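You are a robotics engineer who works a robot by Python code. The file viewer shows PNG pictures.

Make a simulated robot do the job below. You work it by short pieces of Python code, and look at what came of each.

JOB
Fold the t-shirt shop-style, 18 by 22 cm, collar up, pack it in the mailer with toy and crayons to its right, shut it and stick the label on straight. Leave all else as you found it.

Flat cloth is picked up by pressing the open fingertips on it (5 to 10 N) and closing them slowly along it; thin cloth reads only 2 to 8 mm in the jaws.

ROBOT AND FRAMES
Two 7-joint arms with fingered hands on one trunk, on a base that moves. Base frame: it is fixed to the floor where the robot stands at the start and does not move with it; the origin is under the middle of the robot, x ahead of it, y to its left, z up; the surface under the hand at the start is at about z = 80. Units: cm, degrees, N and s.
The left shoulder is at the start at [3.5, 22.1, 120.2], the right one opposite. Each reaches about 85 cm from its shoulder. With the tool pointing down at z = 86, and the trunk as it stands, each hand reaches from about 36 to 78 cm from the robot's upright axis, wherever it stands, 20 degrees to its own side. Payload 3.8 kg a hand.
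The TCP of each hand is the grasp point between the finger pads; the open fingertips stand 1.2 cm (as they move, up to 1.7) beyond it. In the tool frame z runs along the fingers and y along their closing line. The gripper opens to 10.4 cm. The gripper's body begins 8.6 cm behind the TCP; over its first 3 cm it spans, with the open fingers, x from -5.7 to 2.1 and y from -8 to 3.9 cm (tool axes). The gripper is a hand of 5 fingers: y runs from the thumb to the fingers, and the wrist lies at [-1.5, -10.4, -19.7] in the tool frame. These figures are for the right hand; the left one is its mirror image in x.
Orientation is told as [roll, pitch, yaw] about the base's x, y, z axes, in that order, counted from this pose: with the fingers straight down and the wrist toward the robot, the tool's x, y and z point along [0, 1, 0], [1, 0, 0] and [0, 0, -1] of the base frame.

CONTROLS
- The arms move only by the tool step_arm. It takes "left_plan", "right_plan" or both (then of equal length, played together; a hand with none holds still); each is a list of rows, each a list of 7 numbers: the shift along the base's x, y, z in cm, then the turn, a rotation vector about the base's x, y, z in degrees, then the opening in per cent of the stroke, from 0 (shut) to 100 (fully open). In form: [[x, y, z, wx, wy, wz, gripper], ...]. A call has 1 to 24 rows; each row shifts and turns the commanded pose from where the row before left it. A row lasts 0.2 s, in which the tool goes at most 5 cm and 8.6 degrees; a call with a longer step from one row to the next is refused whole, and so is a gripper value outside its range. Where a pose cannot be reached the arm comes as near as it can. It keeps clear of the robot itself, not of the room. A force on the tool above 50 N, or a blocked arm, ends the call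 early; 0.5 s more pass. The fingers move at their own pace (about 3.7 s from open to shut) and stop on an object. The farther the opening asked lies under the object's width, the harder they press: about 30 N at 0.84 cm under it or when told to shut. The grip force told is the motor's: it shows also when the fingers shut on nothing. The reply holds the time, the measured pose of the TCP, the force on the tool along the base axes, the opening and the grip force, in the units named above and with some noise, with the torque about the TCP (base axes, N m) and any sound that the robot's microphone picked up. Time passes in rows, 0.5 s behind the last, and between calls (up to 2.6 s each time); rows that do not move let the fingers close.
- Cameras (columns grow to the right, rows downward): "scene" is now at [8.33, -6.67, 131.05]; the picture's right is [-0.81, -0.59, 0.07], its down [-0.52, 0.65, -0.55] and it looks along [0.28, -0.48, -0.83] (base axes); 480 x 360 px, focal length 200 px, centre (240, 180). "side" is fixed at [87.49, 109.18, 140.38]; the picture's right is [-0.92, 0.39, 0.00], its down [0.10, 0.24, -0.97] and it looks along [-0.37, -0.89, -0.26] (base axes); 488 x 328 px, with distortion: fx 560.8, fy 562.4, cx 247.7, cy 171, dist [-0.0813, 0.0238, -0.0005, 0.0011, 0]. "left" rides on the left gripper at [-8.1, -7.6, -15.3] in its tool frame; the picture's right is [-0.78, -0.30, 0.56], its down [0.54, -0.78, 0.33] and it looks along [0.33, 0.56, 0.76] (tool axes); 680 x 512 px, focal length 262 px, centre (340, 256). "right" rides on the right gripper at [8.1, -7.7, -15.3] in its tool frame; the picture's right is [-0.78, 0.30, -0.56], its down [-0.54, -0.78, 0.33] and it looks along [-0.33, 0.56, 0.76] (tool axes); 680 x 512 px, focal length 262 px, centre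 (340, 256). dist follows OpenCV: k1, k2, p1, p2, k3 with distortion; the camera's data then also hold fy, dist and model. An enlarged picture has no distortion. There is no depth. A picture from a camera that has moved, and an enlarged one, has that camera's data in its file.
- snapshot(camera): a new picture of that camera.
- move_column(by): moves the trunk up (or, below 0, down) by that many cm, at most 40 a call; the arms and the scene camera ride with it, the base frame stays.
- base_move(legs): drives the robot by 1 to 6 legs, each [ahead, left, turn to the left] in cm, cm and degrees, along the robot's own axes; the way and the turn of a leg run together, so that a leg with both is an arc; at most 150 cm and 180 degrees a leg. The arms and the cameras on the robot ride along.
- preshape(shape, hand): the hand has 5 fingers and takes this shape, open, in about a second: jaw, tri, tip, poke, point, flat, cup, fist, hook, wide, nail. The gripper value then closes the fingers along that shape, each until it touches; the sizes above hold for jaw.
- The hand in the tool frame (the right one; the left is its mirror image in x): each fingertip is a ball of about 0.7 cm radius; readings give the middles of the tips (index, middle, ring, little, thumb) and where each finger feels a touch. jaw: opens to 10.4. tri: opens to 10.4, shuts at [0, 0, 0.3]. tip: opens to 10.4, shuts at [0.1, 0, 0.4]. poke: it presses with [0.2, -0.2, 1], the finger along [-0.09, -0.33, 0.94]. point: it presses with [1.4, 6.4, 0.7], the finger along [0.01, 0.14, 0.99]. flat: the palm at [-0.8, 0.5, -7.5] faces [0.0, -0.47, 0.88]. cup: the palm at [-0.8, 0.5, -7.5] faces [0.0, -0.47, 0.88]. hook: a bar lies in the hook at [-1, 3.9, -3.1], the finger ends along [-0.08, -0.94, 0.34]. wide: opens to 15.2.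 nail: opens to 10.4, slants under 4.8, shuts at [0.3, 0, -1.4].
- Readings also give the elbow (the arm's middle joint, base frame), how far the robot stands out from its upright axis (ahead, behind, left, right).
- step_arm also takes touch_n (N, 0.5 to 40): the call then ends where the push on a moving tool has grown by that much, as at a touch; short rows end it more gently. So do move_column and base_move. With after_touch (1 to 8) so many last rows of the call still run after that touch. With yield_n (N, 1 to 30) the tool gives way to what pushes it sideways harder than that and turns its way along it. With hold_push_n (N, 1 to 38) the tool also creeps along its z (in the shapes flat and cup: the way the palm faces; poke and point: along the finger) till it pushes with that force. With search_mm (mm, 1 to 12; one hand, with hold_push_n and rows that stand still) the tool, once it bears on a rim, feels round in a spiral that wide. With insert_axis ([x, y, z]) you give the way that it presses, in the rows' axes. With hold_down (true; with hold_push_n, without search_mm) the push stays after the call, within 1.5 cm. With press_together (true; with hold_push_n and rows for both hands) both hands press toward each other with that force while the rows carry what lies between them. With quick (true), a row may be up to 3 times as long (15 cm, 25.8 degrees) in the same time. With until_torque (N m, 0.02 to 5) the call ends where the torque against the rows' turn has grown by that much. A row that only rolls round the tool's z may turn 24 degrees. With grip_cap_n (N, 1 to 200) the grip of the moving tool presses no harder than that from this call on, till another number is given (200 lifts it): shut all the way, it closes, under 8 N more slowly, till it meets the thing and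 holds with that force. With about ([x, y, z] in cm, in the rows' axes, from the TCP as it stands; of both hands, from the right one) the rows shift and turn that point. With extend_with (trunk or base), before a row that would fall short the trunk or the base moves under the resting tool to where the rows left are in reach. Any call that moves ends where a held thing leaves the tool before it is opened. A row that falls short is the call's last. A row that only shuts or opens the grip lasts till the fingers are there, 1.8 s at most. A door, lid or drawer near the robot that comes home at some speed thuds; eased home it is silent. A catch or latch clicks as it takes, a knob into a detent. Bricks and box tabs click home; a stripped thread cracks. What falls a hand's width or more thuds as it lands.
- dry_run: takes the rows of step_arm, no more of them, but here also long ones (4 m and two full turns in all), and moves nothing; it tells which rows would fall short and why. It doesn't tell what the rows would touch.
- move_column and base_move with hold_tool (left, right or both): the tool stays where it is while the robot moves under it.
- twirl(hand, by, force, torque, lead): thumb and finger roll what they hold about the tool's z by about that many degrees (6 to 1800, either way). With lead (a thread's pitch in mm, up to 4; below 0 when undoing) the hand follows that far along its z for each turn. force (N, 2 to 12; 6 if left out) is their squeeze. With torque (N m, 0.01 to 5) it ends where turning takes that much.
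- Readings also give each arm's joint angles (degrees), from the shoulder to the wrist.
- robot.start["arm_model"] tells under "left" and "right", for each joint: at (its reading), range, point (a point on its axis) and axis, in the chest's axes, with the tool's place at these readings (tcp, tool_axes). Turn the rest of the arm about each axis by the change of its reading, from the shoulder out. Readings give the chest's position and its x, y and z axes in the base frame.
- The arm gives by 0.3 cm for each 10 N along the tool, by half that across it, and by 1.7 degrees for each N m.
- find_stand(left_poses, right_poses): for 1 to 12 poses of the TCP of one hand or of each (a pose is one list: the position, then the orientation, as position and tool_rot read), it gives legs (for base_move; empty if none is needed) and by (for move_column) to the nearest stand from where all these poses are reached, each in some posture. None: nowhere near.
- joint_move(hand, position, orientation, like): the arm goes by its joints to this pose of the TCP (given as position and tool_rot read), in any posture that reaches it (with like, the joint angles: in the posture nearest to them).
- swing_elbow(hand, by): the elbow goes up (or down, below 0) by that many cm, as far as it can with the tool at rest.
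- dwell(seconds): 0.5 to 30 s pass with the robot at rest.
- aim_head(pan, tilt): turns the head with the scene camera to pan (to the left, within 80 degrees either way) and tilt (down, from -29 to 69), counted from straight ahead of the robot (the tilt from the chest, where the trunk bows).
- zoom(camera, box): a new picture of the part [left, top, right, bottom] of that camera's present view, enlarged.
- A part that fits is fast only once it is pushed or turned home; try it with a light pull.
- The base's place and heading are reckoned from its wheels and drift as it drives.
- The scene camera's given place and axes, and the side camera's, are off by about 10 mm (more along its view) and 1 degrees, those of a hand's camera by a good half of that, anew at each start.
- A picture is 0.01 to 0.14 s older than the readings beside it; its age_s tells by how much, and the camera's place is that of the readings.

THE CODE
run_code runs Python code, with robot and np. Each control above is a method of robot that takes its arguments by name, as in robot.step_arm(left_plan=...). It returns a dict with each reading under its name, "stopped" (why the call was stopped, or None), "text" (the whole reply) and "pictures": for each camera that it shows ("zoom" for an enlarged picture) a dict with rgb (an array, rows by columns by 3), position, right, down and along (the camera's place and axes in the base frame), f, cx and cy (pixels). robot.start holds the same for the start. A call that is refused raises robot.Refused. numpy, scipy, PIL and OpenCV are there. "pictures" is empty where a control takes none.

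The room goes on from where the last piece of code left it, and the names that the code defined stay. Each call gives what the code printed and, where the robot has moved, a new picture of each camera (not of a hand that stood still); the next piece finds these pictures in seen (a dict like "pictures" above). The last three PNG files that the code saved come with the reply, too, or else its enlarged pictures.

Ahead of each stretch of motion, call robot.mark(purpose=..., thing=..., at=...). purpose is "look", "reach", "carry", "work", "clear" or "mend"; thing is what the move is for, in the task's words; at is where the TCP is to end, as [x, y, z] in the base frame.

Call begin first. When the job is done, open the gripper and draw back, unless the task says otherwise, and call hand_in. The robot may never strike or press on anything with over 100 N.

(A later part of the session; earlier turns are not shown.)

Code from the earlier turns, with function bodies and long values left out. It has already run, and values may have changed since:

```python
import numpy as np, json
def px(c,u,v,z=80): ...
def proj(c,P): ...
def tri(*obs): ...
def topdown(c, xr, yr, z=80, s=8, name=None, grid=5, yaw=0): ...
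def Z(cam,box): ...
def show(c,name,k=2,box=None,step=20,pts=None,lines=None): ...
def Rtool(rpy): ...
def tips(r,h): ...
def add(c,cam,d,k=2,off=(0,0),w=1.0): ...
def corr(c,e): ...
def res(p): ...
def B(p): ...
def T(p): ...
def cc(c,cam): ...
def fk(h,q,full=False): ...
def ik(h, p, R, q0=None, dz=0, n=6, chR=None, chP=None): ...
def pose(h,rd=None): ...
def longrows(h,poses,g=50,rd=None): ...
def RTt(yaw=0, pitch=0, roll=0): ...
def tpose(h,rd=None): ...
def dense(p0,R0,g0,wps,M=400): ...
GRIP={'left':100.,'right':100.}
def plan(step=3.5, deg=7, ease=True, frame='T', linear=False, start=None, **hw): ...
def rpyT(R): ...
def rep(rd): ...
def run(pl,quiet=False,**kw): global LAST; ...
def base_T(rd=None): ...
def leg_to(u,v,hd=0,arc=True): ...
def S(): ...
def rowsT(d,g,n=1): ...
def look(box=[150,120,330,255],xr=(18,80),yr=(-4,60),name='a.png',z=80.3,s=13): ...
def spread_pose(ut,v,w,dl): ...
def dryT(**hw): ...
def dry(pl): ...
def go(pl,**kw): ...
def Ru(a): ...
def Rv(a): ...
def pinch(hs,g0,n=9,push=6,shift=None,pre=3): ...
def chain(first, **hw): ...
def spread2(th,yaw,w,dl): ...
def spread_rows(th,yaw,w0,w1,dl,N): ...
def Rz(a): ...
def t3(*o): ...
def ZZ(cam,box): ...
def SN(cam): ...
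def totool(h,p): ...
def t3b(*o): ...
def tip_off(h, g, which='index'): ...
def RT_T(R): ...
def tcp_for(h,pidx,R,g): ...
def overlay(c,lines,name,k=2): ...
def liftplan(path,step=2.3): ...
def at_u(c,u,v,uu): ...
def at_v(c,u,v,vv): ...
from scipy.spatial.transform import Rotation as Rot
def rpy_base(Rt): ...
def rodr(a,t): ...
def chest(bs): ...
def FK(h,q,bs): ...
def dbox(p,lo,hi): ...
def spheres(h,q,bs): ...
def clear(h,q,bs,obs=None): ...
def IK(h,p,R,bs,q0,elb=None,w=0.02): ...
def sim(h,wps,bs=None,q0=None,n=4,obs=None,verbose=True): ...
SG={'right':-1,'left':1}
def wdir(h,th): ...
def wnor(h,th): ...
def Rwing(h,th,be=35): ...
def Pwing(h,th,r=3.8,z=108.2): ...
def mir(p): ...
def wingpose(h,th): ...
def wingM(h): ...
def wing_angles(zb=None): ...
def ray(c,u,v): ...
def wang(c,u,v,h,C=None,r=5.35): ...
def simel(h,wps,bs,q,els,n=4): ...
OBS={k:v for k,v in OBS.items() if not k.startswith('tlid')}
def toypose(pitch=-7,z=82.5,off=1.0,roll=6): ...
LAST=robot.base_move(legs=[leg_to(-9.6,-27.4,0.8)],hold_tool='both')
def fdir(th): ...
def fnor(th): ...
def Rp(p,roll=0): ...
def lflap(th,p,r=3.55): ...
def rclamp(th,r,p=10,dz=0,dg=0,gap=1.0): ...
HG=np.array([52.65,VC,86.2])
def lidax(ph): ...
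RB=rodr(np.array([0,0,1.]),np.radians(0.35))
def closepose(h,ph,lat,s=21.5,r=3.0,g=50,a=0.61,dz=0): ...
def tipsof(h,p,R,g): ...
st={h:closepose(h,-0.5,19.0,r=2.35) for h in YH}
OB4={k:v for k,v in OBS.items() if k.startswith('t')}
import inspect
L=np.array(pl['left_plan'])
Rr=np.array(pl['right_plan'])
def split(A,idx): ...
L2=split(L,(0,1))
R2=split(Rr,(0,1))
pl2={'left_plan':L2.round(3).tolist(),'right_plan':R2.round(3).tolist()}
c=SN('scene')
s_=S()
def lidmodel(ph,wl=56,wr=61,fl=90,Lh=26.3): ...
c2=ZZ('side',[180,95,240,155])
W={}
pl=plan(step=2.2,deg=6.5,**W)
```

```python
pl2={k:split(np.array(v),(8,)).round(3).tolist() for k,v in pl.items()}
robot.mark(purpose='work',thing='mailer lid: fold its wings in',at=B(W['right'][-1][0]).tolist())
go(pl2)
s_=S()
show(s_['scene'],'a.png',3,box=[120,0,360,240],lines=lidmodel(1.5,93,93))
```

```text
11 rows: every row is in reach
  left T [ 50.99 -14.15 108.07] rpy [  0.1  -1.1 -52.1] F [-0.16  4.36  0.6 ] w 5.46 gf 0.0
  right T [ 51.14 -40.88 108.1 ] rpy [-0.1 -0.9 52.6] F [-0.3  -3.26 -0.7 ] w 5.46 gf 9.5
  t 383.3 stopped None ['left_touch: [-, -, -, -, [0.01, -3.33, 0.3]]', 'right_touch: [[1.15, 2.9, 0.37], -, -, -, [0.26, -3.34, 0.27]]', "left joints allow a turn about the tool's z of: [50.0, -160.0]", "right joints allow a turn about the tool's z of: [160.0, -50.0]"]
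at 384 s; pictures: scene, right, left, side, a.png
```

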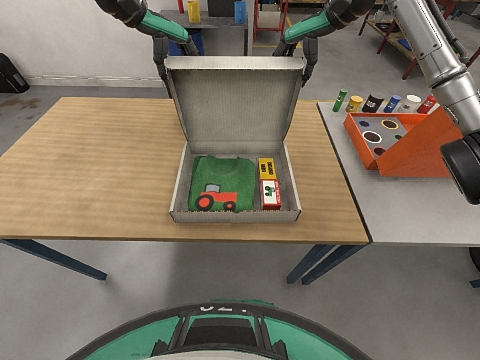

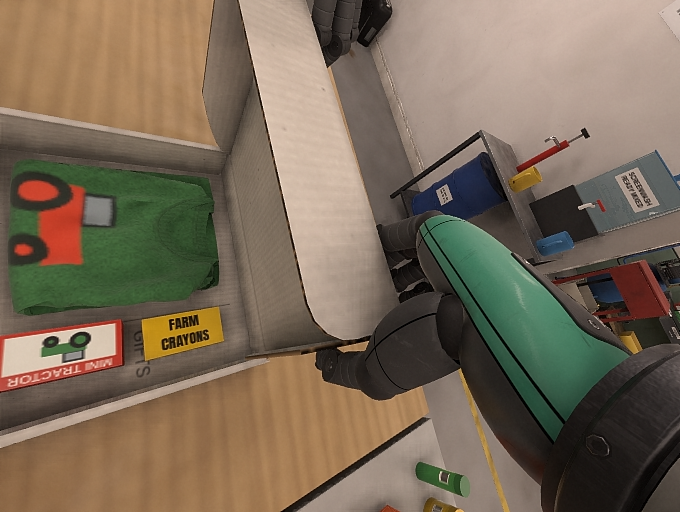

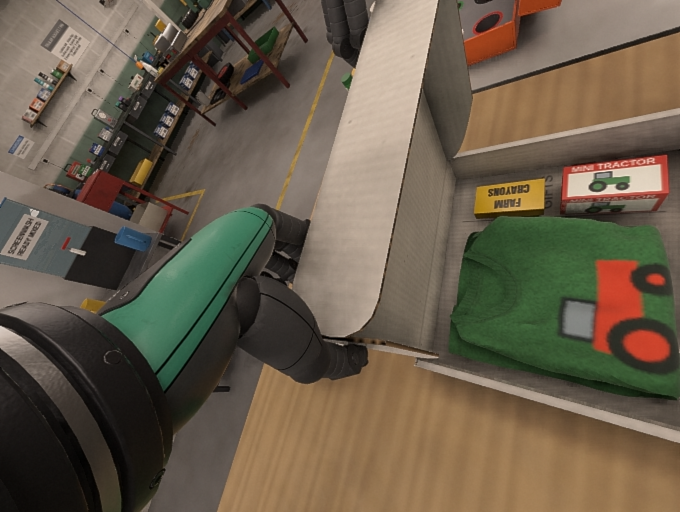

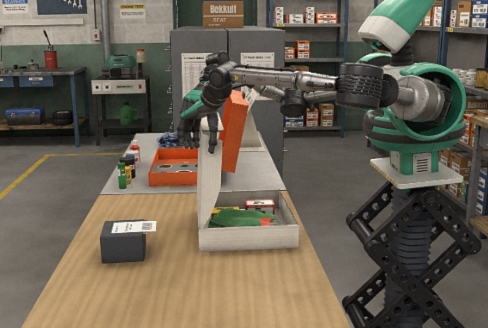

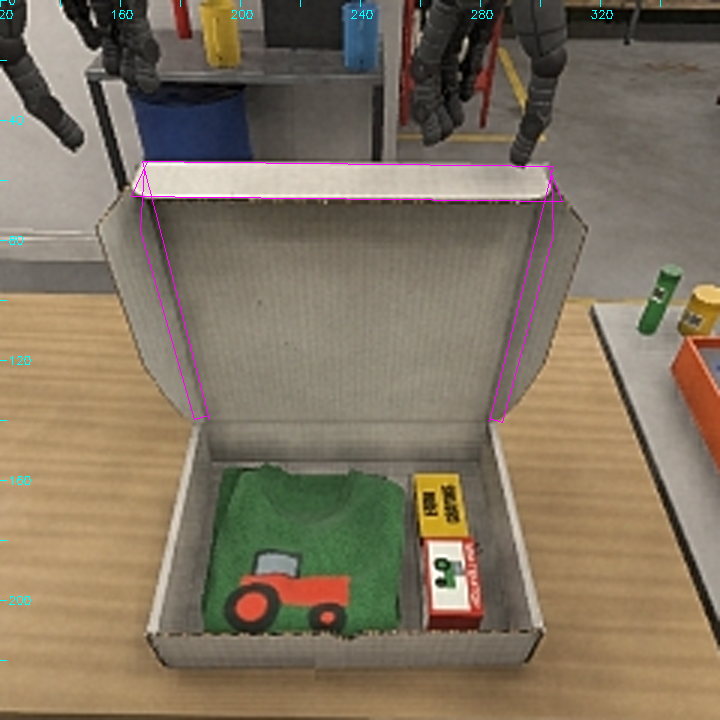

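```python
c=ZZ('scene',[150,40,320,230]); print(c['rgb'].shape); show(c,'a.png',2,step=40,lines=lidmodel(2.5,93,93))
cl=ZZ('left',[320,290,480,410]); show(cl,'b.png',1,step=50,lines=lidmodel(2.5,93,93))
cr=ZZ('right',[210,290,400,420]); show(cr,'c.png',1,step=50,lines=lidmodel(2.5,93,93))
```

```text
(360, 480, 3)
at 384 s; pictures: a.png, b.png, c.png
```

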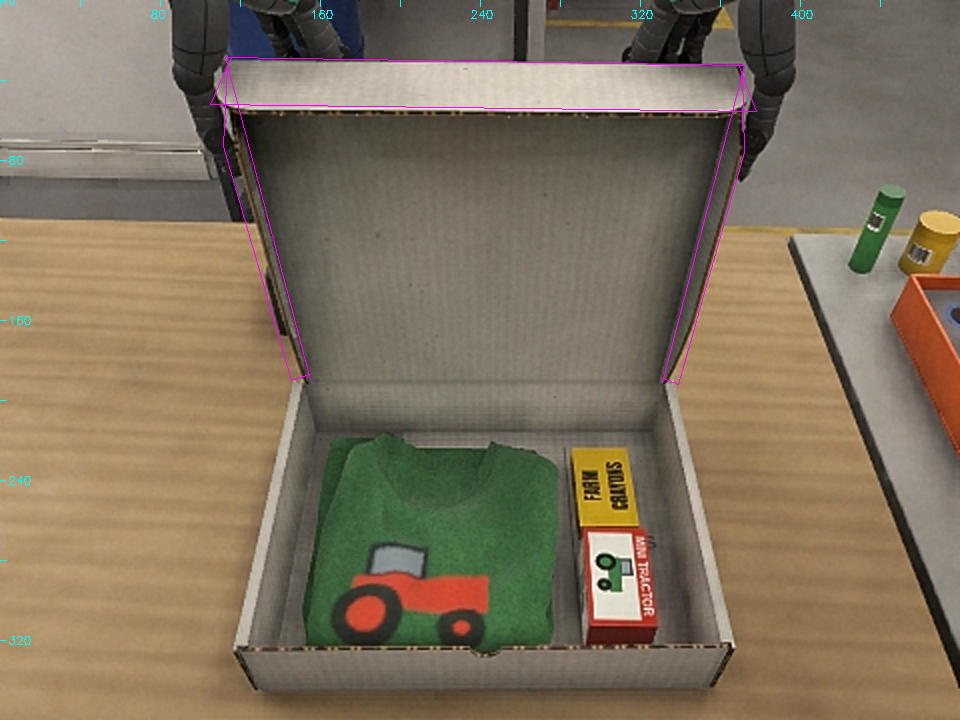

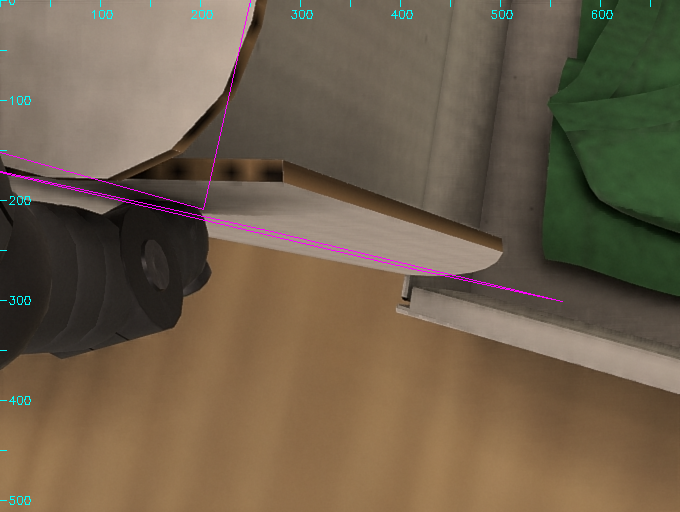

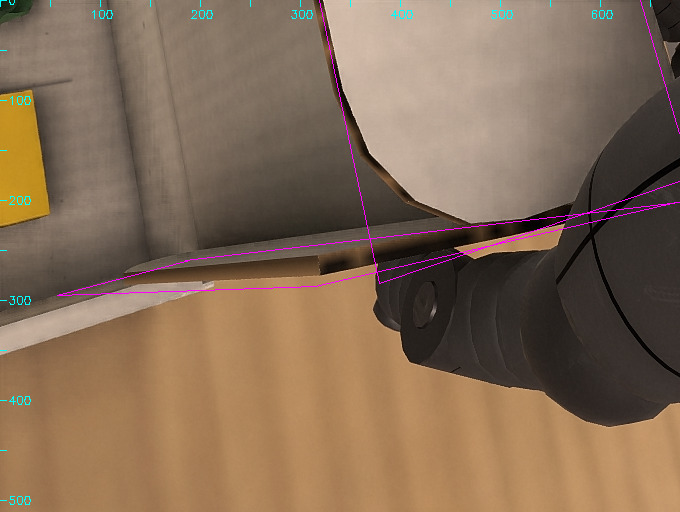

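```python
def frontpose(h,ph,v=-30,r=2.8,inn=0.0,g=65,yaw=0,gap=0.95,Lh=26.3):
    # thumb on the flap's outside at depth r, pushed in by inn; fingertips on the lid
    es,n=lidax(ph); d=10.4*g/100+1.44; a=(r+gap)/d
    y=a*n-np.sqrt(1-a*a)*(es*np.cos(np.radians(yaw))-np.array([0,1,0])*np.sin(np.radians(yaw)))
    R=RB@RTt(np.degrees(np.arctan2(y[1],y[0])),-np.degrees(np.arcsin(y[2])))
    Th=HG+RB@((Lh+0.15+0.75-inn)*es-r*n+np.array([0,v-HG[1],0]))
    return (Th-R@tip_off(h,g,'thumb'),R,g)
W={};Q={}
for h in('left','right'):
    W[h]=[closepose(h,ph,15.95 if h=='right' else 16.05) for ph in(10,20,30,40,50,58,64)]+[closepose(h,67,16.4),closepose(h,68,17.0)]
    Q[h]=sim(h,[(w[0],w[1]) for w in W[h]],obs=OB4,n=2)
    print(rpyT(W[h][-1][1]))
for v in(-34,-30,-26):
  for yaw in (0,20):
    print(v,yaw)
    F=[frontpose('right',ph,v,inn=i,yaw=yaw) for ph,i in((68,-1),(76,.8),(82,.8))]
    sim('right',[(w[0],w[1]) for w in F],obs=OB4,n=4,q0=Q['right']); print([rpyT(w[1]) for w in F])
```

```text
left [47.9, -14.2, 107.5] err 0.0 elbow [15.0, 16.0, 126.0] q [112, 51, -103, 92, 112, -48, -17] (32.9, 'table', 'knuck')
left [44.3, -14.2, 106.4] err 0.0 elbow [11.0, 19.0, 124.0] q [110, 60, -103, 104, 110, -40, -16] (31.8, 'table', 'knuck')
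left [40.9, -14.2, 104.6] err 0.0 elbow [8.0, 21.0, 122.0] q [107, 68, -104, 113, 110, -33, -21] (30.0, 'table', 'knuck')
left [37.9, -14.2, 102.3] err 0.0 elbow [5.0, 22.0, 121.0] q [101, 74, -103, 119, 117, -26, -34] (27.6, 'table', 'knuck')
left [35.4, -14.1, 99.6] err 0.0 elbow [3.0, 23.0, 119.0] q [90, 78, -99, 121, 133, -23, -58] (24.4, 'table', 'hand')
left [33.8, -14.1, 97.0] err 0.0 elbow [3.0, 23.0, 118.0] q [80, 79, -95, 119, 149, -25, -79] (21.4, 'table', 'hand')
left [32.8, -14.1, 95.0] err 0.0 elbow [3.0, 23.0, 117.0] q [74, 78, -93, 116, 158, -28, -93] (19.0, 'table', 'hand')
left [32.3, -13.8, 94.0] err 0.0 elbow [3.0, 23.0, 117.0] q [72, 78, -92, 114, 162, -31, -98] (17.8, 'table', 'hand')
left [32.2, -13.2, 93.6] err 0.0 elbow [2.0, 23.0, 116.0] q [69, 78, -90, 113, 162, -33, -100] (17.4, 'table', 'hand')
[  0.   -34.44 -73.56]
right [48.0, -41.0, 107.5] err 0.0 elbow [16.0, -66.0, 110.0] q [65, 37, -37, 90, 76, -80, -17] (11.3, 'tlid3', 'fore')
right [44.4, -41.0, 106.4] err 0.0 elbow [12.0, -69.0, 108.0] q [55, 44, -32, 102, 79, -73, -16] (11.2, 'tlid3', 'fore')
right [41.1, -41.1, 104.6] err 0.0 elbow [8.0, -71.0, 106.0] q [43, 50, -25, 111, 83, -65, -19] (11.4, 'tlid3', 'fore')
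right [38.1, -41.1, 102.3] err 0.0 elbow [4.0, -72.0, 105.0] q [29, 54, -19, 117, 89, -57, -27] (10.2, 'tlid3', 'wrist')
right [35.6, -41.2, 99.6] err 0.0 elbow [0.0, -73.0, 104.0] q [17, 54, -12, 119, 97, -53, -40] (8.5, 'tlid3', 'wrist')
right [33.9, -41.2, 97.0] err 0.0 elbow [-2.0, -72.0, 102.0] q [10, 52, -9, 117, 103, -54, -52] (8.0, 'tlid3', 'wrist')
right [32.9, -41.2, 95.0] err 0.0 elbow [-2.0, -71.0, 101.0] q [7, 49, -8, 114, 107, -57, -61] (7.5, 'tlid3', 'wrist')
right [32.5, -41.7, 94.0] err 0.0 elbow [-3.0, -71.0, 101.0] q [6, 48, -7, 112, 110, -59, -65] (7.0, 'tlid3', 'wrist')
right [32.4, -42.3, 93.6] err 0.0 elbow [-3.0, -71.0, 100.0] q [5, 48, -7, 111, 111, -60, -67] (6.4, 'tlid3', 'wrist')
[ -0.   -34.44  74.26]
-34 0
right [29.5, -34.1, 94.9] err 0.3 elbow [0.0, -54.0, 92.0] q [12, 12, -35, 138, -11, -103, 32] (12.6, 'tlid3', 'wrist')
right [30.3, -34.1, 91.1] err 0.0 elbow [-4.0, -57.0, 92.0] q [4, 19, -38, 137, -18, -86, 39] (16.6, 'table', 'knuck')
right [29.9, -34.1, 88.8] err 0.0 elbow [-7.0, -59.0, 93.0] q [-2, 23, -41, 136, -27, -76, 45] (14.1, 'table', 'knuck')
[array([ 0.  , -5.21,  0.35]), array([  0.  , -13.21,   0.35]), array([  0.  , -19.21,   0.35])]
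-34 20
right [29.3, -32.9, 95.0] err 0.0 elbow [1.0, -58.0, 93.0] q [15, 21, -33, 140, 8, -94, 26] (11.9, 'tlid3', 'wrist')
right [30.1, -32.9, 91.2] err 0.0 elbow [-4.0, -61.0, 93.0] q [5, 27, -34, 139, 1, -75, 28] (16.6, 'table', 'knuck')
right [29.7, -32.9, 88.8] err 0.0 elbow [-7.0, -63.0, 94.0] q [-3, 30, -34, 138, -6, -62, 31] (14.2, 'table', 'knuck')
[array([ 0.  , -6.37, 18.17]), array([  0.  , -13.98,  18.62]), array([ -0.  , -19.67,  19.19])]
-30 0
right [29.5, -30.1, 94.9] err 0.0 elbow [1.0, -50.0, 92.0] q [14, 5, -40, 134, -18, -104, 32] (13.4, 'tlid3', 'wrist')
right [30.3, -30.1, 91.1] err 0.0 elbow [-3.0, -54.0, 91.0] q [7, 12, -44, 133, -24, -89, 39] (16.6, 'table', 'knuck')
right [29.9, -30.1, 88.8] err 0.0 elbow [-5.0, -56.0, 92.0] q [2, 17, -47, 132, -31, -79, 46] (14.1, 'table', 'knuck')
[array([ 0.  , -5.21,  0.35]), array([  0.  , -13.21,   0.35]), array([  0.  , -19.21,   0.35])]
-30 20
right [29.3, -28.9, 95.0] err 0.0 elbow [2.0, -54.0, 93.0] q [17, 14, -39, 136, 1, -96, 26] (12.7, 'tlid3', 'wrist')
right [30.1, -28.9, 91.2] err 0.0 elbow [-2.0, -58.0, 92.0] q [9, 20, -40, 135, -5, -78, 29] (16.6, 'table', 'knuck')
right [29.7, -28.9, 88.8] err 0.0 elbow [-5.0, -60.0, 93.0] q [2, 25, -42, 135, -12, -66, 33] (14.2, 'table', 'knuck')
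[array([ 0.  , -6.37, 18.17]), array([  0.  , -13.98,  18.62]), array([ -0.  , -19.67,  19.19])]
-26 0
right [29.5, -26.1, 94.9] err 0.0 elbow [1.0, -47.0, 92.0] q [15, -1, -45, 129, -23, -104, 33] (14.2, 'tlid3', 'wrist')
right [30.3, -26.1, 91.1] err 0.0 elbow [-2.0, -50.0, 91.0] q [9, 6, -49, 128, -29, -90, 41] (16.5, 'table', 'elbow')
right [29.9, -26.1, 88.8] err 0.0 elbow [-4.0, -53.0, 91.0] q [6, 11, -52, 127, -36, -81, 48] (14.1, 'table', 'knuck')
[array([ 0.  , -5.21,  0.35]), array([  0.  , -13.21,   0.35]), array([  0.  , -19.21,   0.35])]
-26 20
right [29.3, -24.9, 95.0] err 0.0 elbow [3.0, -51.0, 92.0] q [18, 7, -44, 131, -5, -97, 26] (13.6, 'tlid3', 'wrist')
right [30.0, -24.9, 91.2] err 0.0 elbow [-1.0, -54.0, 92.0] q [11, 14, -46, 131, -11, -81, 30] (15.6, 'table', 'elbow')
right [29.6, -24.9, 88.8] err 0.0 elbow [-3.0, -57.0, 92.0] q [6, 19, -48, 130, -17, -69, 35] (14.2, 'table', 'knuck')
[array([ 0.  , -6.37, 18.17]), array([  0.  , -13.98,  18.62]), array([ -0.  , -19.67,  19.19])]
at 384 s; pictures: none, as the robot has not moved
```

```python
pl=plan(step=2.0,deg=5,**W)
print(len(pl['left_plan']))
robot.mark(purpose='work',thing='mailer lid: lower it with the wings inside',at=B(W['right'][-1][0]).tolist())
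go(pl)
c=ZZ('scene',[140,110,330,250]); show(c,'a.png',2,step=40,lines=lidmodel(68,90,90))
c2=ZZ('side',[170,130,330,270]); show(c2,'b.png',2,step=50)
```

```text
14
14 rows: every row is in reach
  left T [ 32.19 -13.26  93.61] rpy [ -0.2 -34.2 -73.2] F [ 0.06  0.13 -0.2 ] w 4.94 gf 0.2
  right T [ 32.34 -42.19  93.68] rpy [ -0.1 -34.8  74.5] F [0.67 0.53 1.3 ] w 4.78 gf 0.5
  t 387.7 stopped None ['left_touch: [[-0.77, 2.97, 0.97], -, -, -, [-0.26, -2.52, 0.65]]', 'right_touch: [[0.84, 2.92, 0.86], -, -, -, -]', "left joints allow a turn about the tool's z of: [150.0, -30.0]", "right joints allow a turn about the tool's z of: [30.0, -140.0]"]
at 388 s; pictures: scene, right, left, side, a.png, b.png
```

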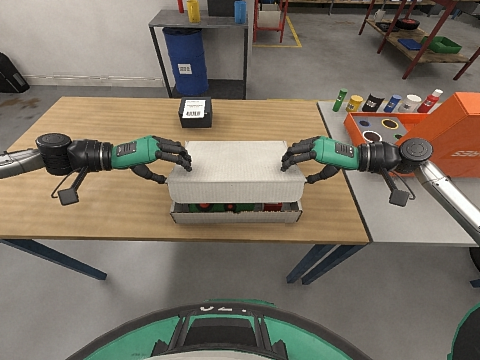

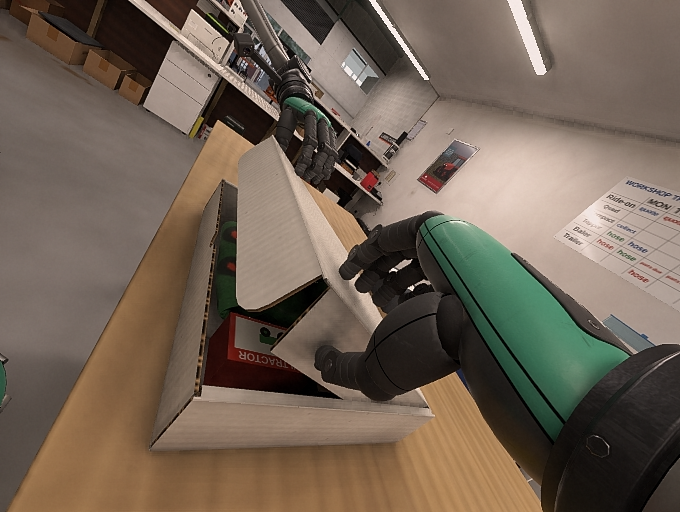

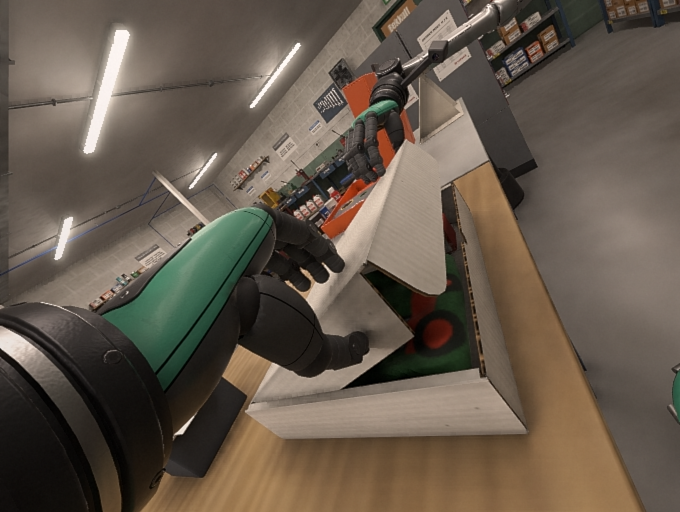

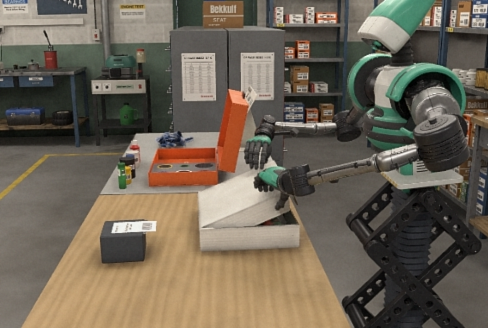

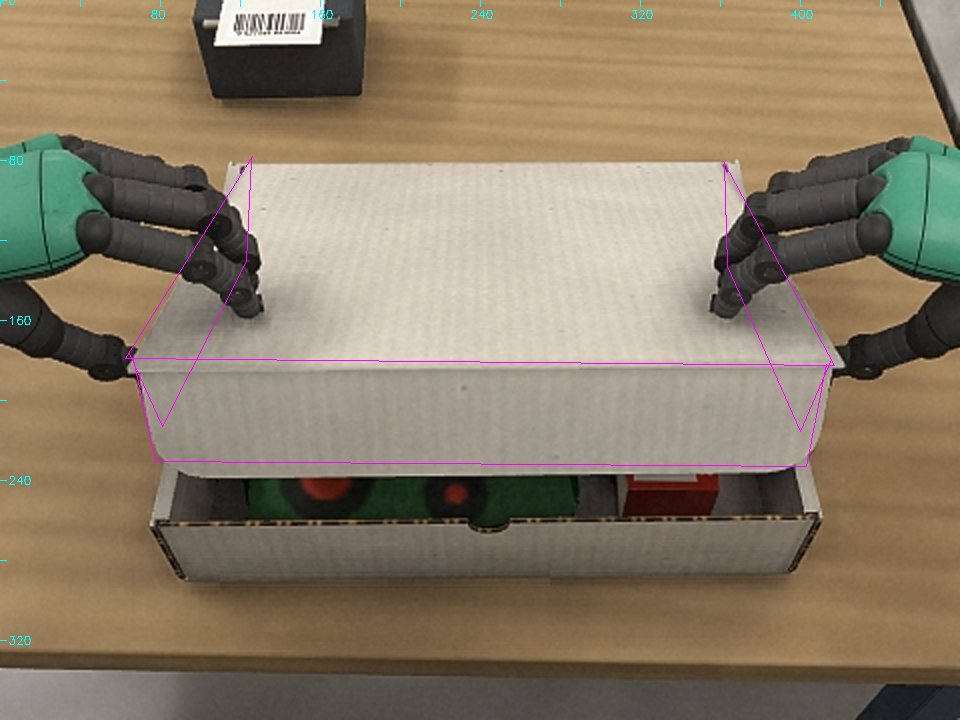

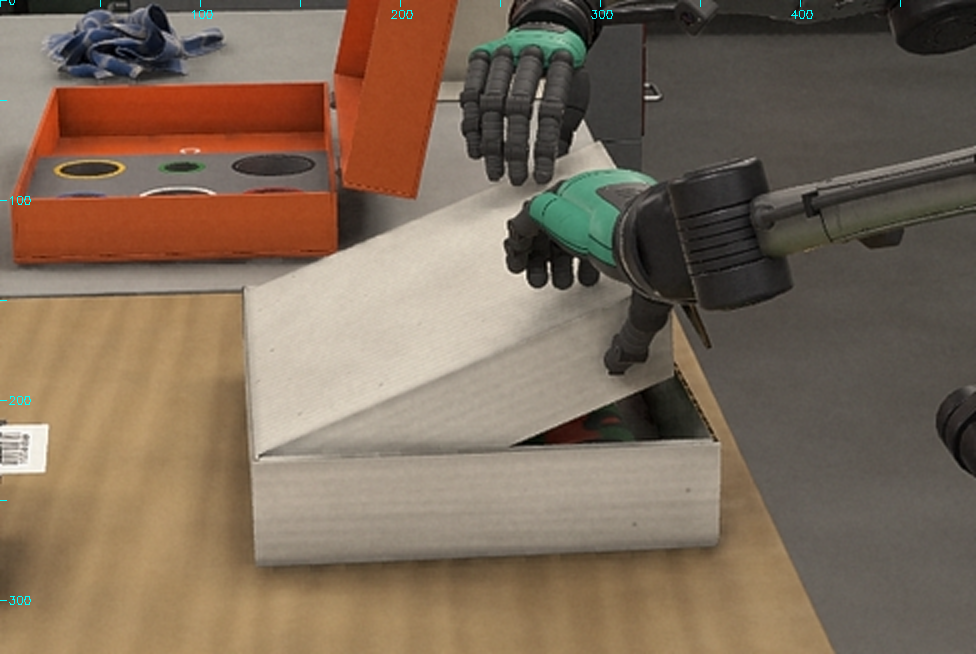

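```python
cl=ZZ('left',[340,130,540,440]); show(cl,'a.png',2,step=50,lines=lidmodel(68,90,90))
cr=ZZ('right',[140,120,360,460]); show(cr,'b.png',2,step=50,lines=lidmodel(68,90,90))
print(tips(LAST,'left'))
print([T(t) for t in tips(LAST,'left')],[T(t) for t in tips(LAST,'right')])
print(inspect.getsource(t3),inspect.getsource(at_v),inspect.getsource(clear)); print(OBS,OB4)
```

```text
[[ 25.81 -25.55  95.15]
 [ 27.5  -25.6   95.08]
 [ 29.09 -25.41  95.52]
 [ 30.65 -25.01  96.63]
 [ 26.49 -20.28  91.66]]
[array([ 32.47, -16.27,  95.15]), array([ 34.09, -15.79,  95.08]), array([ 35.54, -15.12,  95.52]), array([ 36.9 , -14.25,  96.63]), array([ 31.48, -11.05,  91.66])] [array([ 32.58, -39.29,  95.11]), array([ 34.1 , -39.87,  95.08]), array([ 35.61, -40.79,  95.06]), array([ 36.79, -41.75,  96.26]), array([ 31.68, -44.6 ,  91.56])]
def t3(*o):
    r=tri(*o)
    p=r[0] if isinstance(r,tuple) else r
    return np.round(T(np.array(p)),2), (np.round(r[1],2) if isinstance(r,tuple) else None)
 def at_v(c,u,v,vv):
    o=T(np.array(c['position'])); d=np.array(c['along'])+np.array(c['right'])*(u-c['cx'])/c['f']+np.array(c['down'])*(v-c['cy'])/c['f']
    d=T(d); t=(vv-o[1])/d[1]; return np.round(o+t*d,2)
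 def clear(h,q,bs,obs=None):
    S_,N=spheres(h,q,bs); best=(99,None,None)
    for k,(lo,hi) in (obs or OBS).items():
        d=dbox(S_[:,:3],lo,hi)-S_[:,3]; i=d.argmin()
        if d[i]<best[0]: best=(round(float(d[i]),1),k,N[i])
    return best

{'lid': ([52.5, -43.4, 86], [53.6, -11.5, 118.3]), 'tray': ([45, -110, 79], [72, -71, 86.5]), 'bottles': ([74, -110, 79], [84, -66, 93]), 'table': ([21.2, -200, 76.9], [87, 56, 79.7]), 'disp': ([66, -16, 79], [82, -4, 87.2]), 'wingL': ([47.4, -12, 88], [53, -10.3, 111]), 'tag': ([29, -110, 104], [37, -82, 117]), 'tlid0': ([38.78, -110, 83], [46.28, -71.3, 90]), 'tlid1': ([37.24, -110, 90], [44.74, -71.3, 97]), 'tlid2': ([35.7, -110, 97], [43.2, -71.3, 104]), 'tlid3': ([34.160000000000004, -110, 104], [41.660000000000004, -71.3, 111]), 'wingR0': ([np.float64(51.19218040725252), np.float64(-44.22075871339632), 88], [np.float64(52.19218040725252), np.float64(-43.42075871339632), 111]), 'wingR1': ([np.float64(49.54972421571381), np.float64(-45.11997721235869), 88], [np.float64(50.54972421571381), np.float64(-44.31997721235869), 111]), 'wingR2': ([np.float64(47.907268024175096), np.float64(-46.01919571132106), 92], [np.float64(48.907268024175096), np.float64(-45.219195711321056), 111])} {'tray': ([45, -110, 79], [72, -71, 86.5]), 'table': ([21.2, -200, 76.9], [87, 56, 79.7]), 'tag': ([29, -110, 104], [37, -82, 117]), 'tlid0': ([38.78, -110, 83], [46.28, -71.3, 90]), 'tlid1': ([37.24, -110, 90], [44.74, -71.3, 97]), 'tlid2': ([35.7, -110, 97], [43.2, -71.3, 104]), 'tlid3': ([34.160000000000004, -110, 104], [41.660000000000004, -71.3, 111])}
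at 388 s; pictures: a.png, b.png
```

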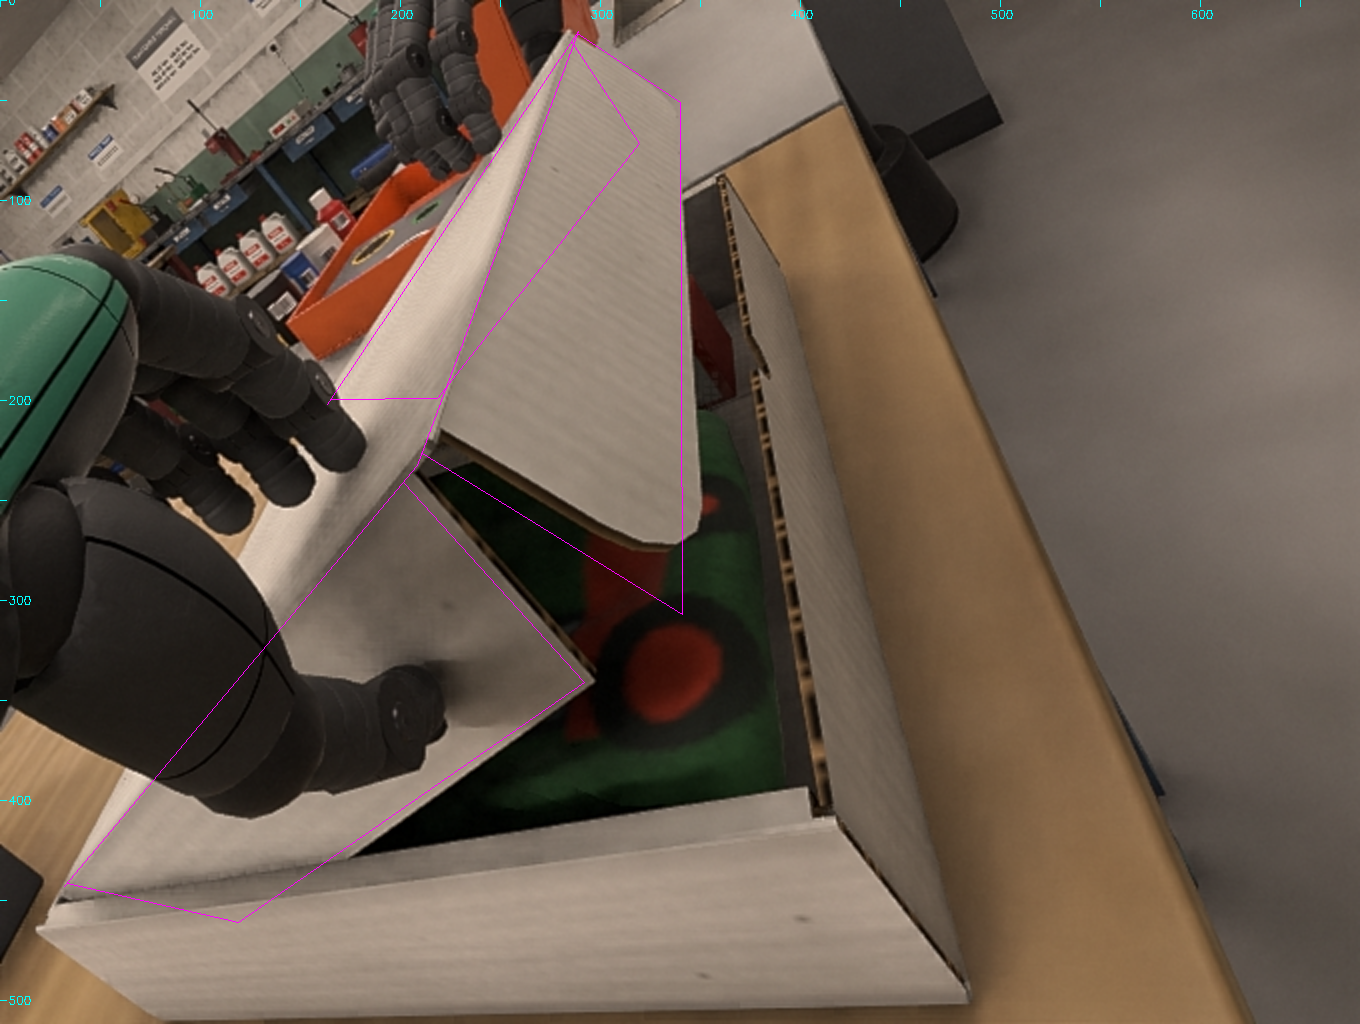

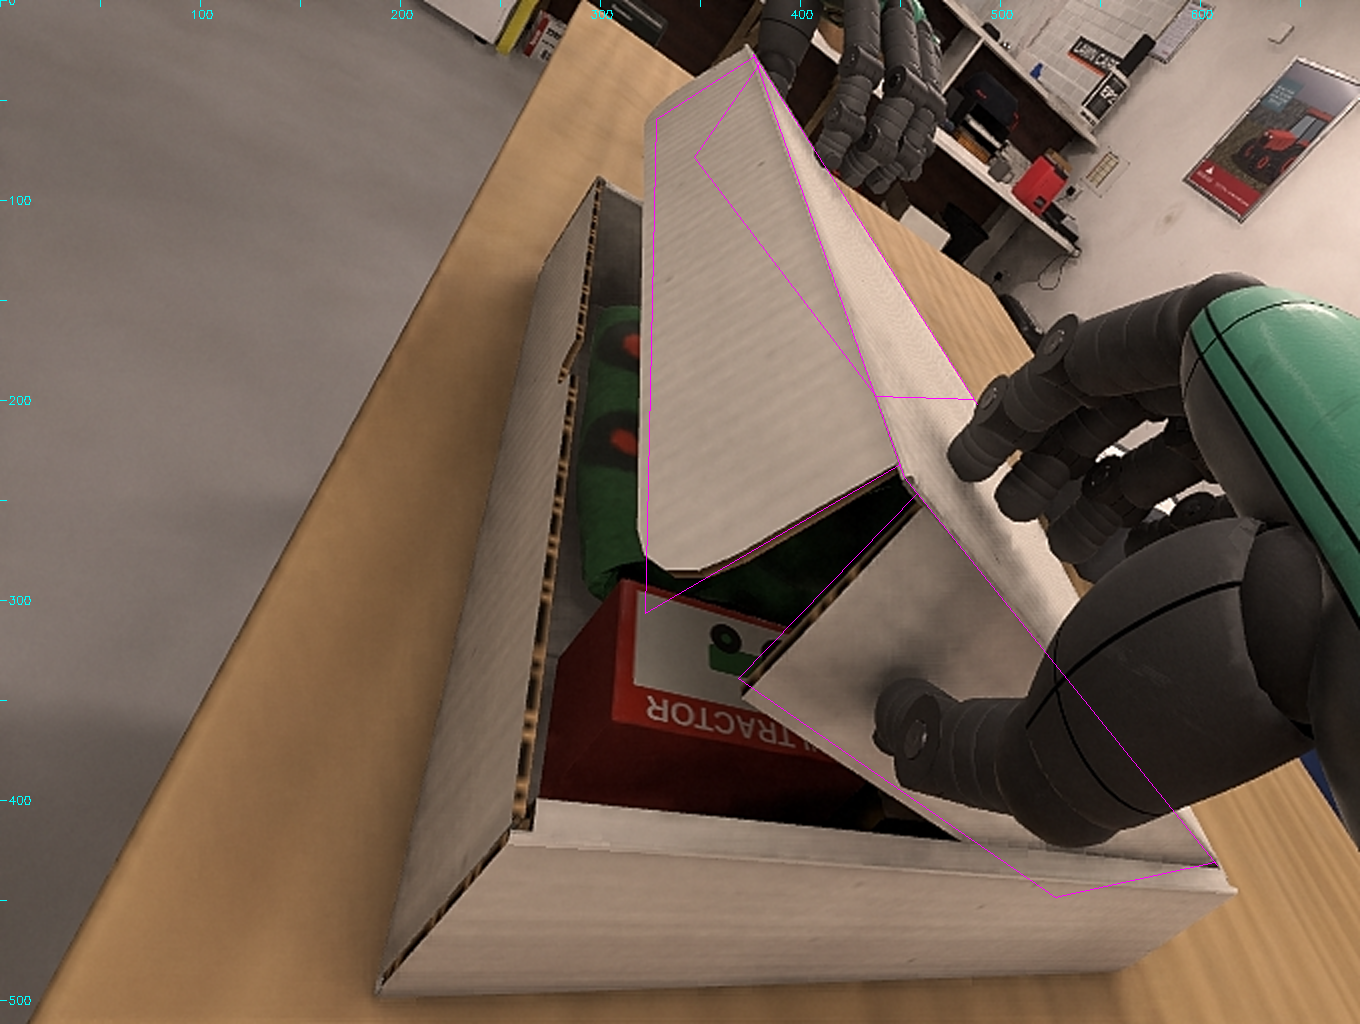

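```python
print('wall R',t3((cr,261,414),(cl,361,88.5)),'wall L',t3((cl,411.5,407.5),(cr,300,89.5)))
print('crease R',t3((cr,450,233),(cl,287,18)),'crease L',t3((cl,220,216),(cr,375,27)))
print('flap tip R',at_v(cr,319,266,-41.0),'flap tip L',at_v(cl,350,250,-14.4))
for z in(84.5,85.0,85.5): print('toy',T(px(cr,310.5,290,z)),T(px(cr,306,360,z)))
print('toy bottom',T(px(cr,279,328,80.0)), 'shirt front',T(px(cl,391,390,81)),T(px(cr,288,240,81)))
print(HG,RB)
```

```text
wall R (array([ 26.47, -44.55,  86.22]), array([0.14, 0.14])) wall L (array([ 25.61, -11.31,  86.34]), array([0.12, 0.12]))
crease R (array([ 28.48, -42.95,  96.02]), array([0.06, 0.06])) crease L (array([ 27.87, -12.87,  96.08]), array([0., 0.]))
flap tip R [ 26.02 -41.    90.89] flap tip L [ 25.31 -14.4   91.67]
toy [ 28.78 -35.81  84.5 ] [ 28.78 -40.59  84.5 ]
toy [ 28.54 -36.33  85.  ] [ 28.54 -40.97  85.  ]
toy [ 28.3  -36.85  85.5 ] [ 28.3  -41.35  85.5 ]
toy bottom [ 28.98 -35.2   80.  ] shirt front [ 28.55 -16.    81.  ] [ 28.4  -27.73  81.  ]
[ 52.65 -27.6   86.2 ] [[ 1.   -0.01  0.  ]
 [ 0.01  1.    0.  ]
 [ 0.    0.    1.  ]]
at 388 s; pictures: none, as the robot has not moved
```

```python
HG=np.array([52.6,-27.6,86.2]); RB=Rot.from_euler('z',1.0,degrees=True).as_matrix()
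def lidpts(ph,fl=90,Lh=26.3):
    es,n=lidax(ph); Wp=lambda s,r,l: HG+RB@(s*es-r*n+np.array([0,l,0.])); P=[]
    for s in np.arange(12,Lh+.01,.3575):
        for l in np.arange(-16,16.01,.4): P.append(Wp(s,0,l))
        for r in np.arange(0,5.4,.4):
            if s<Lh-0.5-r*0.37: P+= [Wp(s,r,15.65),Wp(s,r,-15.65)]
    a=np.radians(fl)
    for d in np.arange(0,5.61,.4):
        for l in np.arange(-15.2,15.3,.4): P.append(Wp(Lh+d*np.cos(a),d*np.sin(a),l))
    return np.array(P)
def handballs(h,p,R,g):
    half=(10.4*g/100+1.44)/2; sx=1 if h=='right' else -1
    b=[(0.55,half,0.38,.72),(-1.1,half,0.38,.72),(-2.8,half+.1,0,.72),(-4.25,half+0.1,-1.25,.72),(0,-half,0.33,.72),(0,-half-0.7,-1.3,.95),(0,-half*0.6-2.4,-3.8,1.3),(0,-half*0.3-3,-7,1.9)]
    return np.array([np.r_[p+R@np.array([x*sx,y,z]),r] for x,y,z,r in b])
from scipy.spatial import cKDTree
def checkplan(h,rows,P):
    tr=cKDTree(P); p,R=tpose(h); g=GRIP[h]
    for r in rows:
        p=p+T(np.array(r[:3])); R=Rot.from_rotvec(np.radians(T(np.array(r[3:6])))).as_matrix()@R; g=g+np.clip(r[6]-g,-5.5,5.5)
        Bs=handballs(h,p,R,g); d=tr.query(Bs[:,:3])[0]-Bs[:,3]-0.15
        print(np.round(p,1),np.round(rpyT(R)),round(g),np.round(d,1))
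def thumbpose(h,Th,yaw,pitch,g):
    R=RTt(yaw,pitch); return (np.array(Th,float)-R@tip_off(h,g,'thumb'),R,g)
fp=frontpose('right',68,-33.5,inn=-0.5,yaw=28,gap=1.2)
print(fp[0],rpyT(fp[1]),tipsof('right',*fp))
Wr=[thumbpose('right',(29.6,-45.6,93.6),66,-29,58),thumbpose('right',(25.8,-44.6,95.3),50,-20,65),thumbpose('right',(24.8,-39.5,94.9),36,-13,65),frontpose('right',68,-34.5,inn=-1.0,yaw=29,gap=1.5,r=2.5),fp]
sim('right',[(w[0],w[1]) for w in Wr],obs=OB4,n=2)
pl=plan(step=2.5,deg=6.5,right=Wr); checkplan('right',pl['right_plan'],lidpts(68)); print(dry(pl))
```

```text
[ 29.58 -32.24  94.98] [-0.   -9.41 25.55] [[ 33.04 -29.98  95.27]
 [ 33.76 -31.47  95.27]
 [ 34.43 -33.03  95.65]
 [ 34.96 -34.38  96.9 ]
 [ 25.98 -33.97  93.98]]
right [30.9, -42.8, 95.7] err 0.0 elbow [-5.0, -75.0, 105.0] q [-3, 60, -3, 123, 107, -47, -53] (7.7, 'tlid3', 'wrist')
right [28.2, -41.7, 97.0] err 0.0 elbow [-7.0, -75.0, 107.0] q [-12, 63, 4, 141, 72, -45, -10] (12.6, 'tlid3', 'wrist')
right [28.0, -37.2, 96.1] err 1.6 elbow [-1.0, -69.0, 99.0] q [10, 45, -19, 142, 40, -70, 15] (19.2, 'tlid3', 'wrist')
right [29.2, -33.2, 95.5] err 1.0 elbow [2.0, -64.0, 96.0] q [17, 33, -33, 142, 20, -84, 27] (18.9, 'table', 'elbow')
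right [29.6, -32.2, 95.0] err 0.0 elbow [2.0, -63.0, 96.0] q [18, 31, -35, 140, 17, -85, 28] (18.3, 'table', 'elbow')
[ 31.9 -42.5  94.4] [  0. -33.  72.] 53 [0.6 1.1 2.1 3.5 0.6 1.7 2.6 3.7]
[ 30.9 -42.8  95.6] [  0. -29.  66.] 58 [1.4 2.  2.9 4.3 1.1 2.  2.7 4.3]
[ 29.9 -42.6  96.3] [  0. -26.  61.] 60 [1.7 2.2 3.1 4.5 1.2 1.8 2.9 4.8]
[ 28.7 -42.2  96.8] [  0. -23.  55.] 63 [1.7 2.2 3.1 4.5 1.4 2.2 3.5 5.5]
[ 28.2 -41.7  97. ] [  0. -20.  50.] 65 [1.7 2.2 3.  4.4 1.7 2.7 4.  5.9]
[ 28.  -40.2  96.8] [  0. -17.  44.] 65 [1.4 1.8 2.6 3.9 1.8 2.9 4.  5.8]
[ 28.  -37.9  96.3] [  0. -14.  38.] 65 [0.9 1.2 2.  3.3 2.  3.1 4.2 5.8]
[ 28.3 -35.7  95.9] [  0. -12.  32.] 65 [0.6 0.9 1.6 3.  1.9 3.  4.  5.6]
[ 29.2 -33.3  95.5] [  0. -10.  27.] 65 [0.5 0.8 1.4 2.7 1.1 2.2 3.2 4.8]
[ 29.6 -32.2  95. ] [ 0. -9. 26.] 65 [0.2 0.5 1.1 2.4 0.5 1.7 2.7 4.2]
10 rows: right hand would fall short: row 7, 8 (row 7: joint 4 at its end (1 is at the shoulder); short by 1.9 cm and 5.0 degrees; another posture of the arm reaches the last pose; with extend_with the robot looks for a place from which the rows are in reach)
False
at 388 s; pictures: scene, side
```

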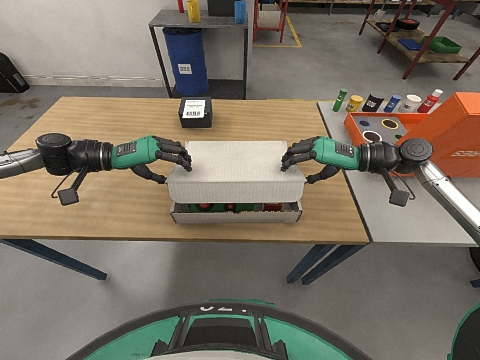

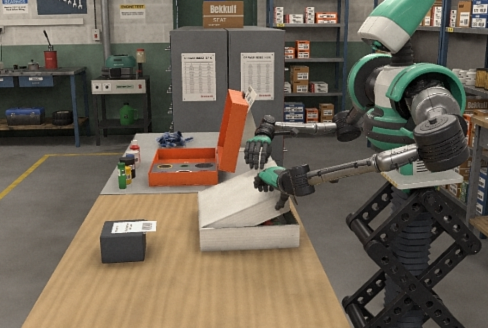

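```python
fp=frontpose('right',68,-31.5,inn=-0.4,yaw=40,gap=1.15,g=72,r=2.7)
print(fp[0],rpyT(fp[1]),tipsof('right',*fp))
Wr=[thumbpose('right',(30.0,-45.4,94.0),69,-26,58),thumbpose('right',(26.9,-43.6,96.9),60,-13,68),thumbpose('right',(25.7,-38.5,96.4),50,-6,72),frontpose('right',68,-33.0,inn=-0.8,yaw=42,gap=1.5,r=1.9,g=72),fp]
q=sim('right',[(w[0],w[1]) for w in Wr],obs=OB4,n=2)
pl=plan(step=2.5,deg=6.5,right=Wr); checkplan('right',pl['right_plan'],lidpts(68)); print(dry(pl))
F=[frontpose('right',ph,-31.5,inn=i,yaw=40,g=72,r=r) for ph,i,r in((72,.6,2.7),(76.5,.7,2.7),(81,.6,2.4))]
sim('right',[(w[0],w[1]) for w in F],obs=OB4,n=2,q0=q)
```

```text
[ 29.57 -29.34  94.99] [-0.   -8.1  36.86] [[ 32.82 -26.22  95.24]
 [ 33.81 -27.54  95.24]
 [ 34.78 -28.93  95.62]
 [ 35.59 -30.14  96.87]
 [ 26.07 -31.96  94.04]]
right [31.2, -42.4, 95.9] err 0.0 elbow [-3.0, -75.0, 106.0] q [5, 61, -8, 122, 105, -51, -51] (7.5, 'tlid3', 'wrist')
right [28.9, -40.1, 98.2] err 0.0 elbow [-1.0, -75.0, 108.0] q [16, 64, -16, 135, 80, -56, -14] (11.9, 'tlid3', 'wrist')
right [28.5, -35.1, 97.2] err 0.0 elbow [4.0, -71.0, 103.0] q [29, 50, -31, 138, 56, -73, 10] (19.5, 'tlid3', 'wrist')
right [29.4, -30.7, 95.7] err 0.0 elbow [7.0, -66.0, 100.0] q [32, 38, -41, 136, 36, -81, 24] (17.4, 'table', 'elbow')
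right [29.6, -29.3, 95.0] err 0.0 elbow [7.0, -65.0, 99.0] q [30, 36, -43, 136, 29, -79, 27] (17.2, 'table', 'elbow')
[ 32.  -42.3  94.4] [  0. -32.  73.] 52 [0.5 1.1 2.  3.5 0.5 1.6 2.4 3.7]
[ 31.3 -42.4  95.7] [  0. -27.  70.] 57 [1.4 2.  2.9 4.4 0.8 1.6 2.6 4.2]
[ 30.4 -42.1  96.9] [  0. -22.  66.] 61 [2.1 2.6 3.5 5.  0.6 1.3 2.8 5. ]
[ 29.4 -41.   97.9] [  0. -17.  62.] 65 [2.5 3.  3.9 5.5 0.2 1.5 3.5 5.9]
[ 28.9 -39.6  98.2] [  0. -12.  59.] 69 [2.4 2.9 3.8 5.4 1.1 2.2 4.  6.4]
[ 28.6 -37.3  97.7] [ 0. -9. 54.] 70 [1.9 2.4 3.2 4.8 1.6 2.5 4.1 6.4]
[ 28.5 -34.8  97.1] [ 0. -6. 49.] 72 [1.2 1.7 2.5 4.1 1.8 2.7 4.1 6.2]
[ 29.  -32.6  96.4] [ 0. -6. 44.] 72 [0.9 1.3 2.1 3.6 1.3 2.3 3.5 5.5]
[ 29.5 -30.4  95.6] [-0. -6. 39.] 72 [0.4 0.8 1.6 3.  0.8 1.7 2.7 4.6]
[ 29.6 -29.3  95. ] [-0. -8. 37.] 72 [0.1 0.5 1.2 2.6 0.4 1.5 2.3 4. ]
10 rows: every row is in reach
True
right [30.0, -29.3, 92.9] err 0.0 elbow [5.0, -66.0, 98.0] q [27, 38, -44, 135, 27, -73, 26] (17.6, 'table', 'elbow')
right [29.6, -29.3, 91.1] err 0.0 elbow [3.0, -67.0, 98.0] q [22, 41, -45, 135, 23, -64, 26] (16.6, 'table', 'knuck')
right [29.3, -29.3, 89.5] err 0.0 elbow [2.0, -67.0, 98.0] q [19, 42, -45, 134, 20, -59, 25] (14.9, 'table', 'knuck')
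at 388 s; pictures: scene, side
```

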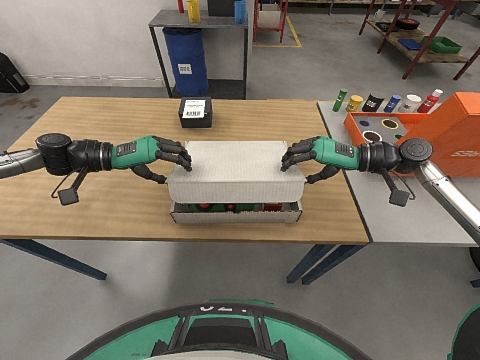

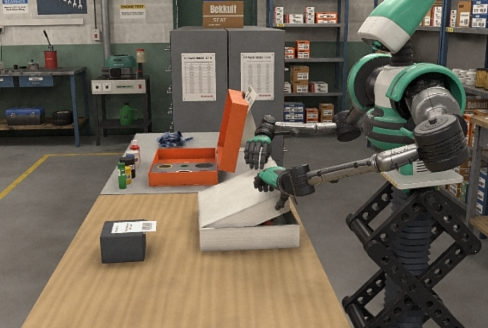

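```python
Wr=[thumbpose('right',(29.9,-45.7,94.0),69,-26,58),thumbpose('right',(26.7,-44.5,97.0),60,-13,68),thumbpose('right',(25.6,-38.5,96.4),50,-6,72),frontpose('right',68,-33.0,inn=-0.8,yaw=42,gap=1.5,r=1.9,g=72),fp]
pl=plan(step=2.5,deg=6.5,right=Wr); checkplan('right',pl['right_plan'][2:6],lidpts(68)) if False else None
p2=plan(step=1.1,deg=4,start={'right':(fp[0],fp[1]),'left':tpose('left')},
        right=[frontpose('right',71,-31.5,inn=.45,yaw=40,g=72,r=2.7),frontpose('right',75.5,-31.5,inn=.7,yaw=40,g=72,r=2.7)],
        left=[(tpose('left')[0]+[0.2,1.0,0.5],tpose('left')[1],50),(tpose('left')[0]+[0.6,2.0,1.0],tpose('left')[1],50)])
for r in p2['right_plan']: r[6]=72
n=len(pl['right_plan'])
full={'right_plan':pl['right_plan']+p2['right_plan'],'left_plan':[[0,0,0,0,0,0,50]]*n+p2['left_plan']}
checkplan('right',full['right_plan'][:n],lidpts(68)); print(np.array(p2['right_plan']))
robot.mark(purpose='work',thing='mailer lid: guide its tuck flap inside the front wall',at=B(frontpose('right',75.5,-31.5,inn=.7,yaw=40,g=72,r=2.7)[0]).tolist())
go(full)
cl=ZZ('left',[360,130,560,420]); show(cl,'a.png',2,step=50,lines=lidmodel(75.5,90,90,104))
c2=ZZ('side',[220,160,320,260]); show(c2,'b.png',2,step=50)
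```

```text
[ 32.  -42.5  94.5] [  0. -32.  73.] 52 [0.5 1.1 2.1 3.5 0.6 1.8 2.6 3.8]
[ 31.1 -42.7  95.8] [  0. -27.  69.] 57 [1.4 2.  2.9 4.4 1.2 1.9 2.9 4.5]
[ 30.1 -42.4  97.1] [  0. -21.  66.] 62 [2.1 2.6 3.6 5.1 0.9 1.7 3.3 5.4]
[ 29.  -41.6  98.1] [  0. -16.  62.] 66 [2.5 3.  4.  5.5 0.9 2.2 4.1 6.4]
[ 28.6 -40.3  98.2] [  0. -12.  58.] 69 [2.4 2.9 3.8 5.3 1.4 2.5 4.3 6.6]
[ 28.5 -37.7  97.8] [ 0. -9. 54.] 70 [1.9 2.4 3.2 4.8 1.7 2.7 4.3 6.5]
[ 28.4 -35.   97.2] [ 0. -6. 50.] 72 [1.2 1.7 2.6 4.1 1.9 2.8 4.1 6.2]
[ 28.9 -32.7  96.5] [ 0. -6. 44.] 72 [0.9 1.3 2.1 3.6 1.4 2.3 3.5 5.5]
[ 29.5 -30.4  95.6] [-0. -6. 39.] 72 [0.4 0.8 1.6 3.  0.8 1.7 2.7 4.6]
[ 29.6 -29.3  95. ] [ 0. -8. 37.] 72 [0.1 0.5 1.2 2.6 0.4 1.5 2.3 4. ]
[[ 0.16 -0.04 -0.42  0.09 -0.26  0.16 72.  ]
 [ 0.2  -0.05 -0.86  0.18 -0.53  0.32 72.  ]
 [ 0.01 -0.   -0.87  0.42 -1.2   0.27 72.  ]
 [-0.11  0.03 -0.88  0.57 -1.59  0.24 72.  ]
 [-0.11  0.03 -0.44  0.28 -0.8   0.12 72.  ]]
15 rows: every row is in reach
  left T [ 32.72 -11.29  94.58] rpy [ -0.2 -34.2 -73.2] F [-0.38  0.19 -0.7 ] w 5.15 gf 0.1
  right T [ 29.63 -29.33  91.48] rpy [  0.3 -12.5  37.7] F [-2.28 -0.11  2.2 ] w 7.49 gf 0.0
  t 391.2 stopped None ['right_touch: [[0.56, 4.47, 0.93], [-0.75, 4.54, 1.26], -, -, [-0.31, -4.05, 0.55]]', "left joints allow a turn about the tool's z of: [140.0, -30.0]", "right joints allow a turn about the tool's z of: [90.0, -230.0]"]
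at 391 s; pictures: scene, right, left, side, a.png, b.png
```

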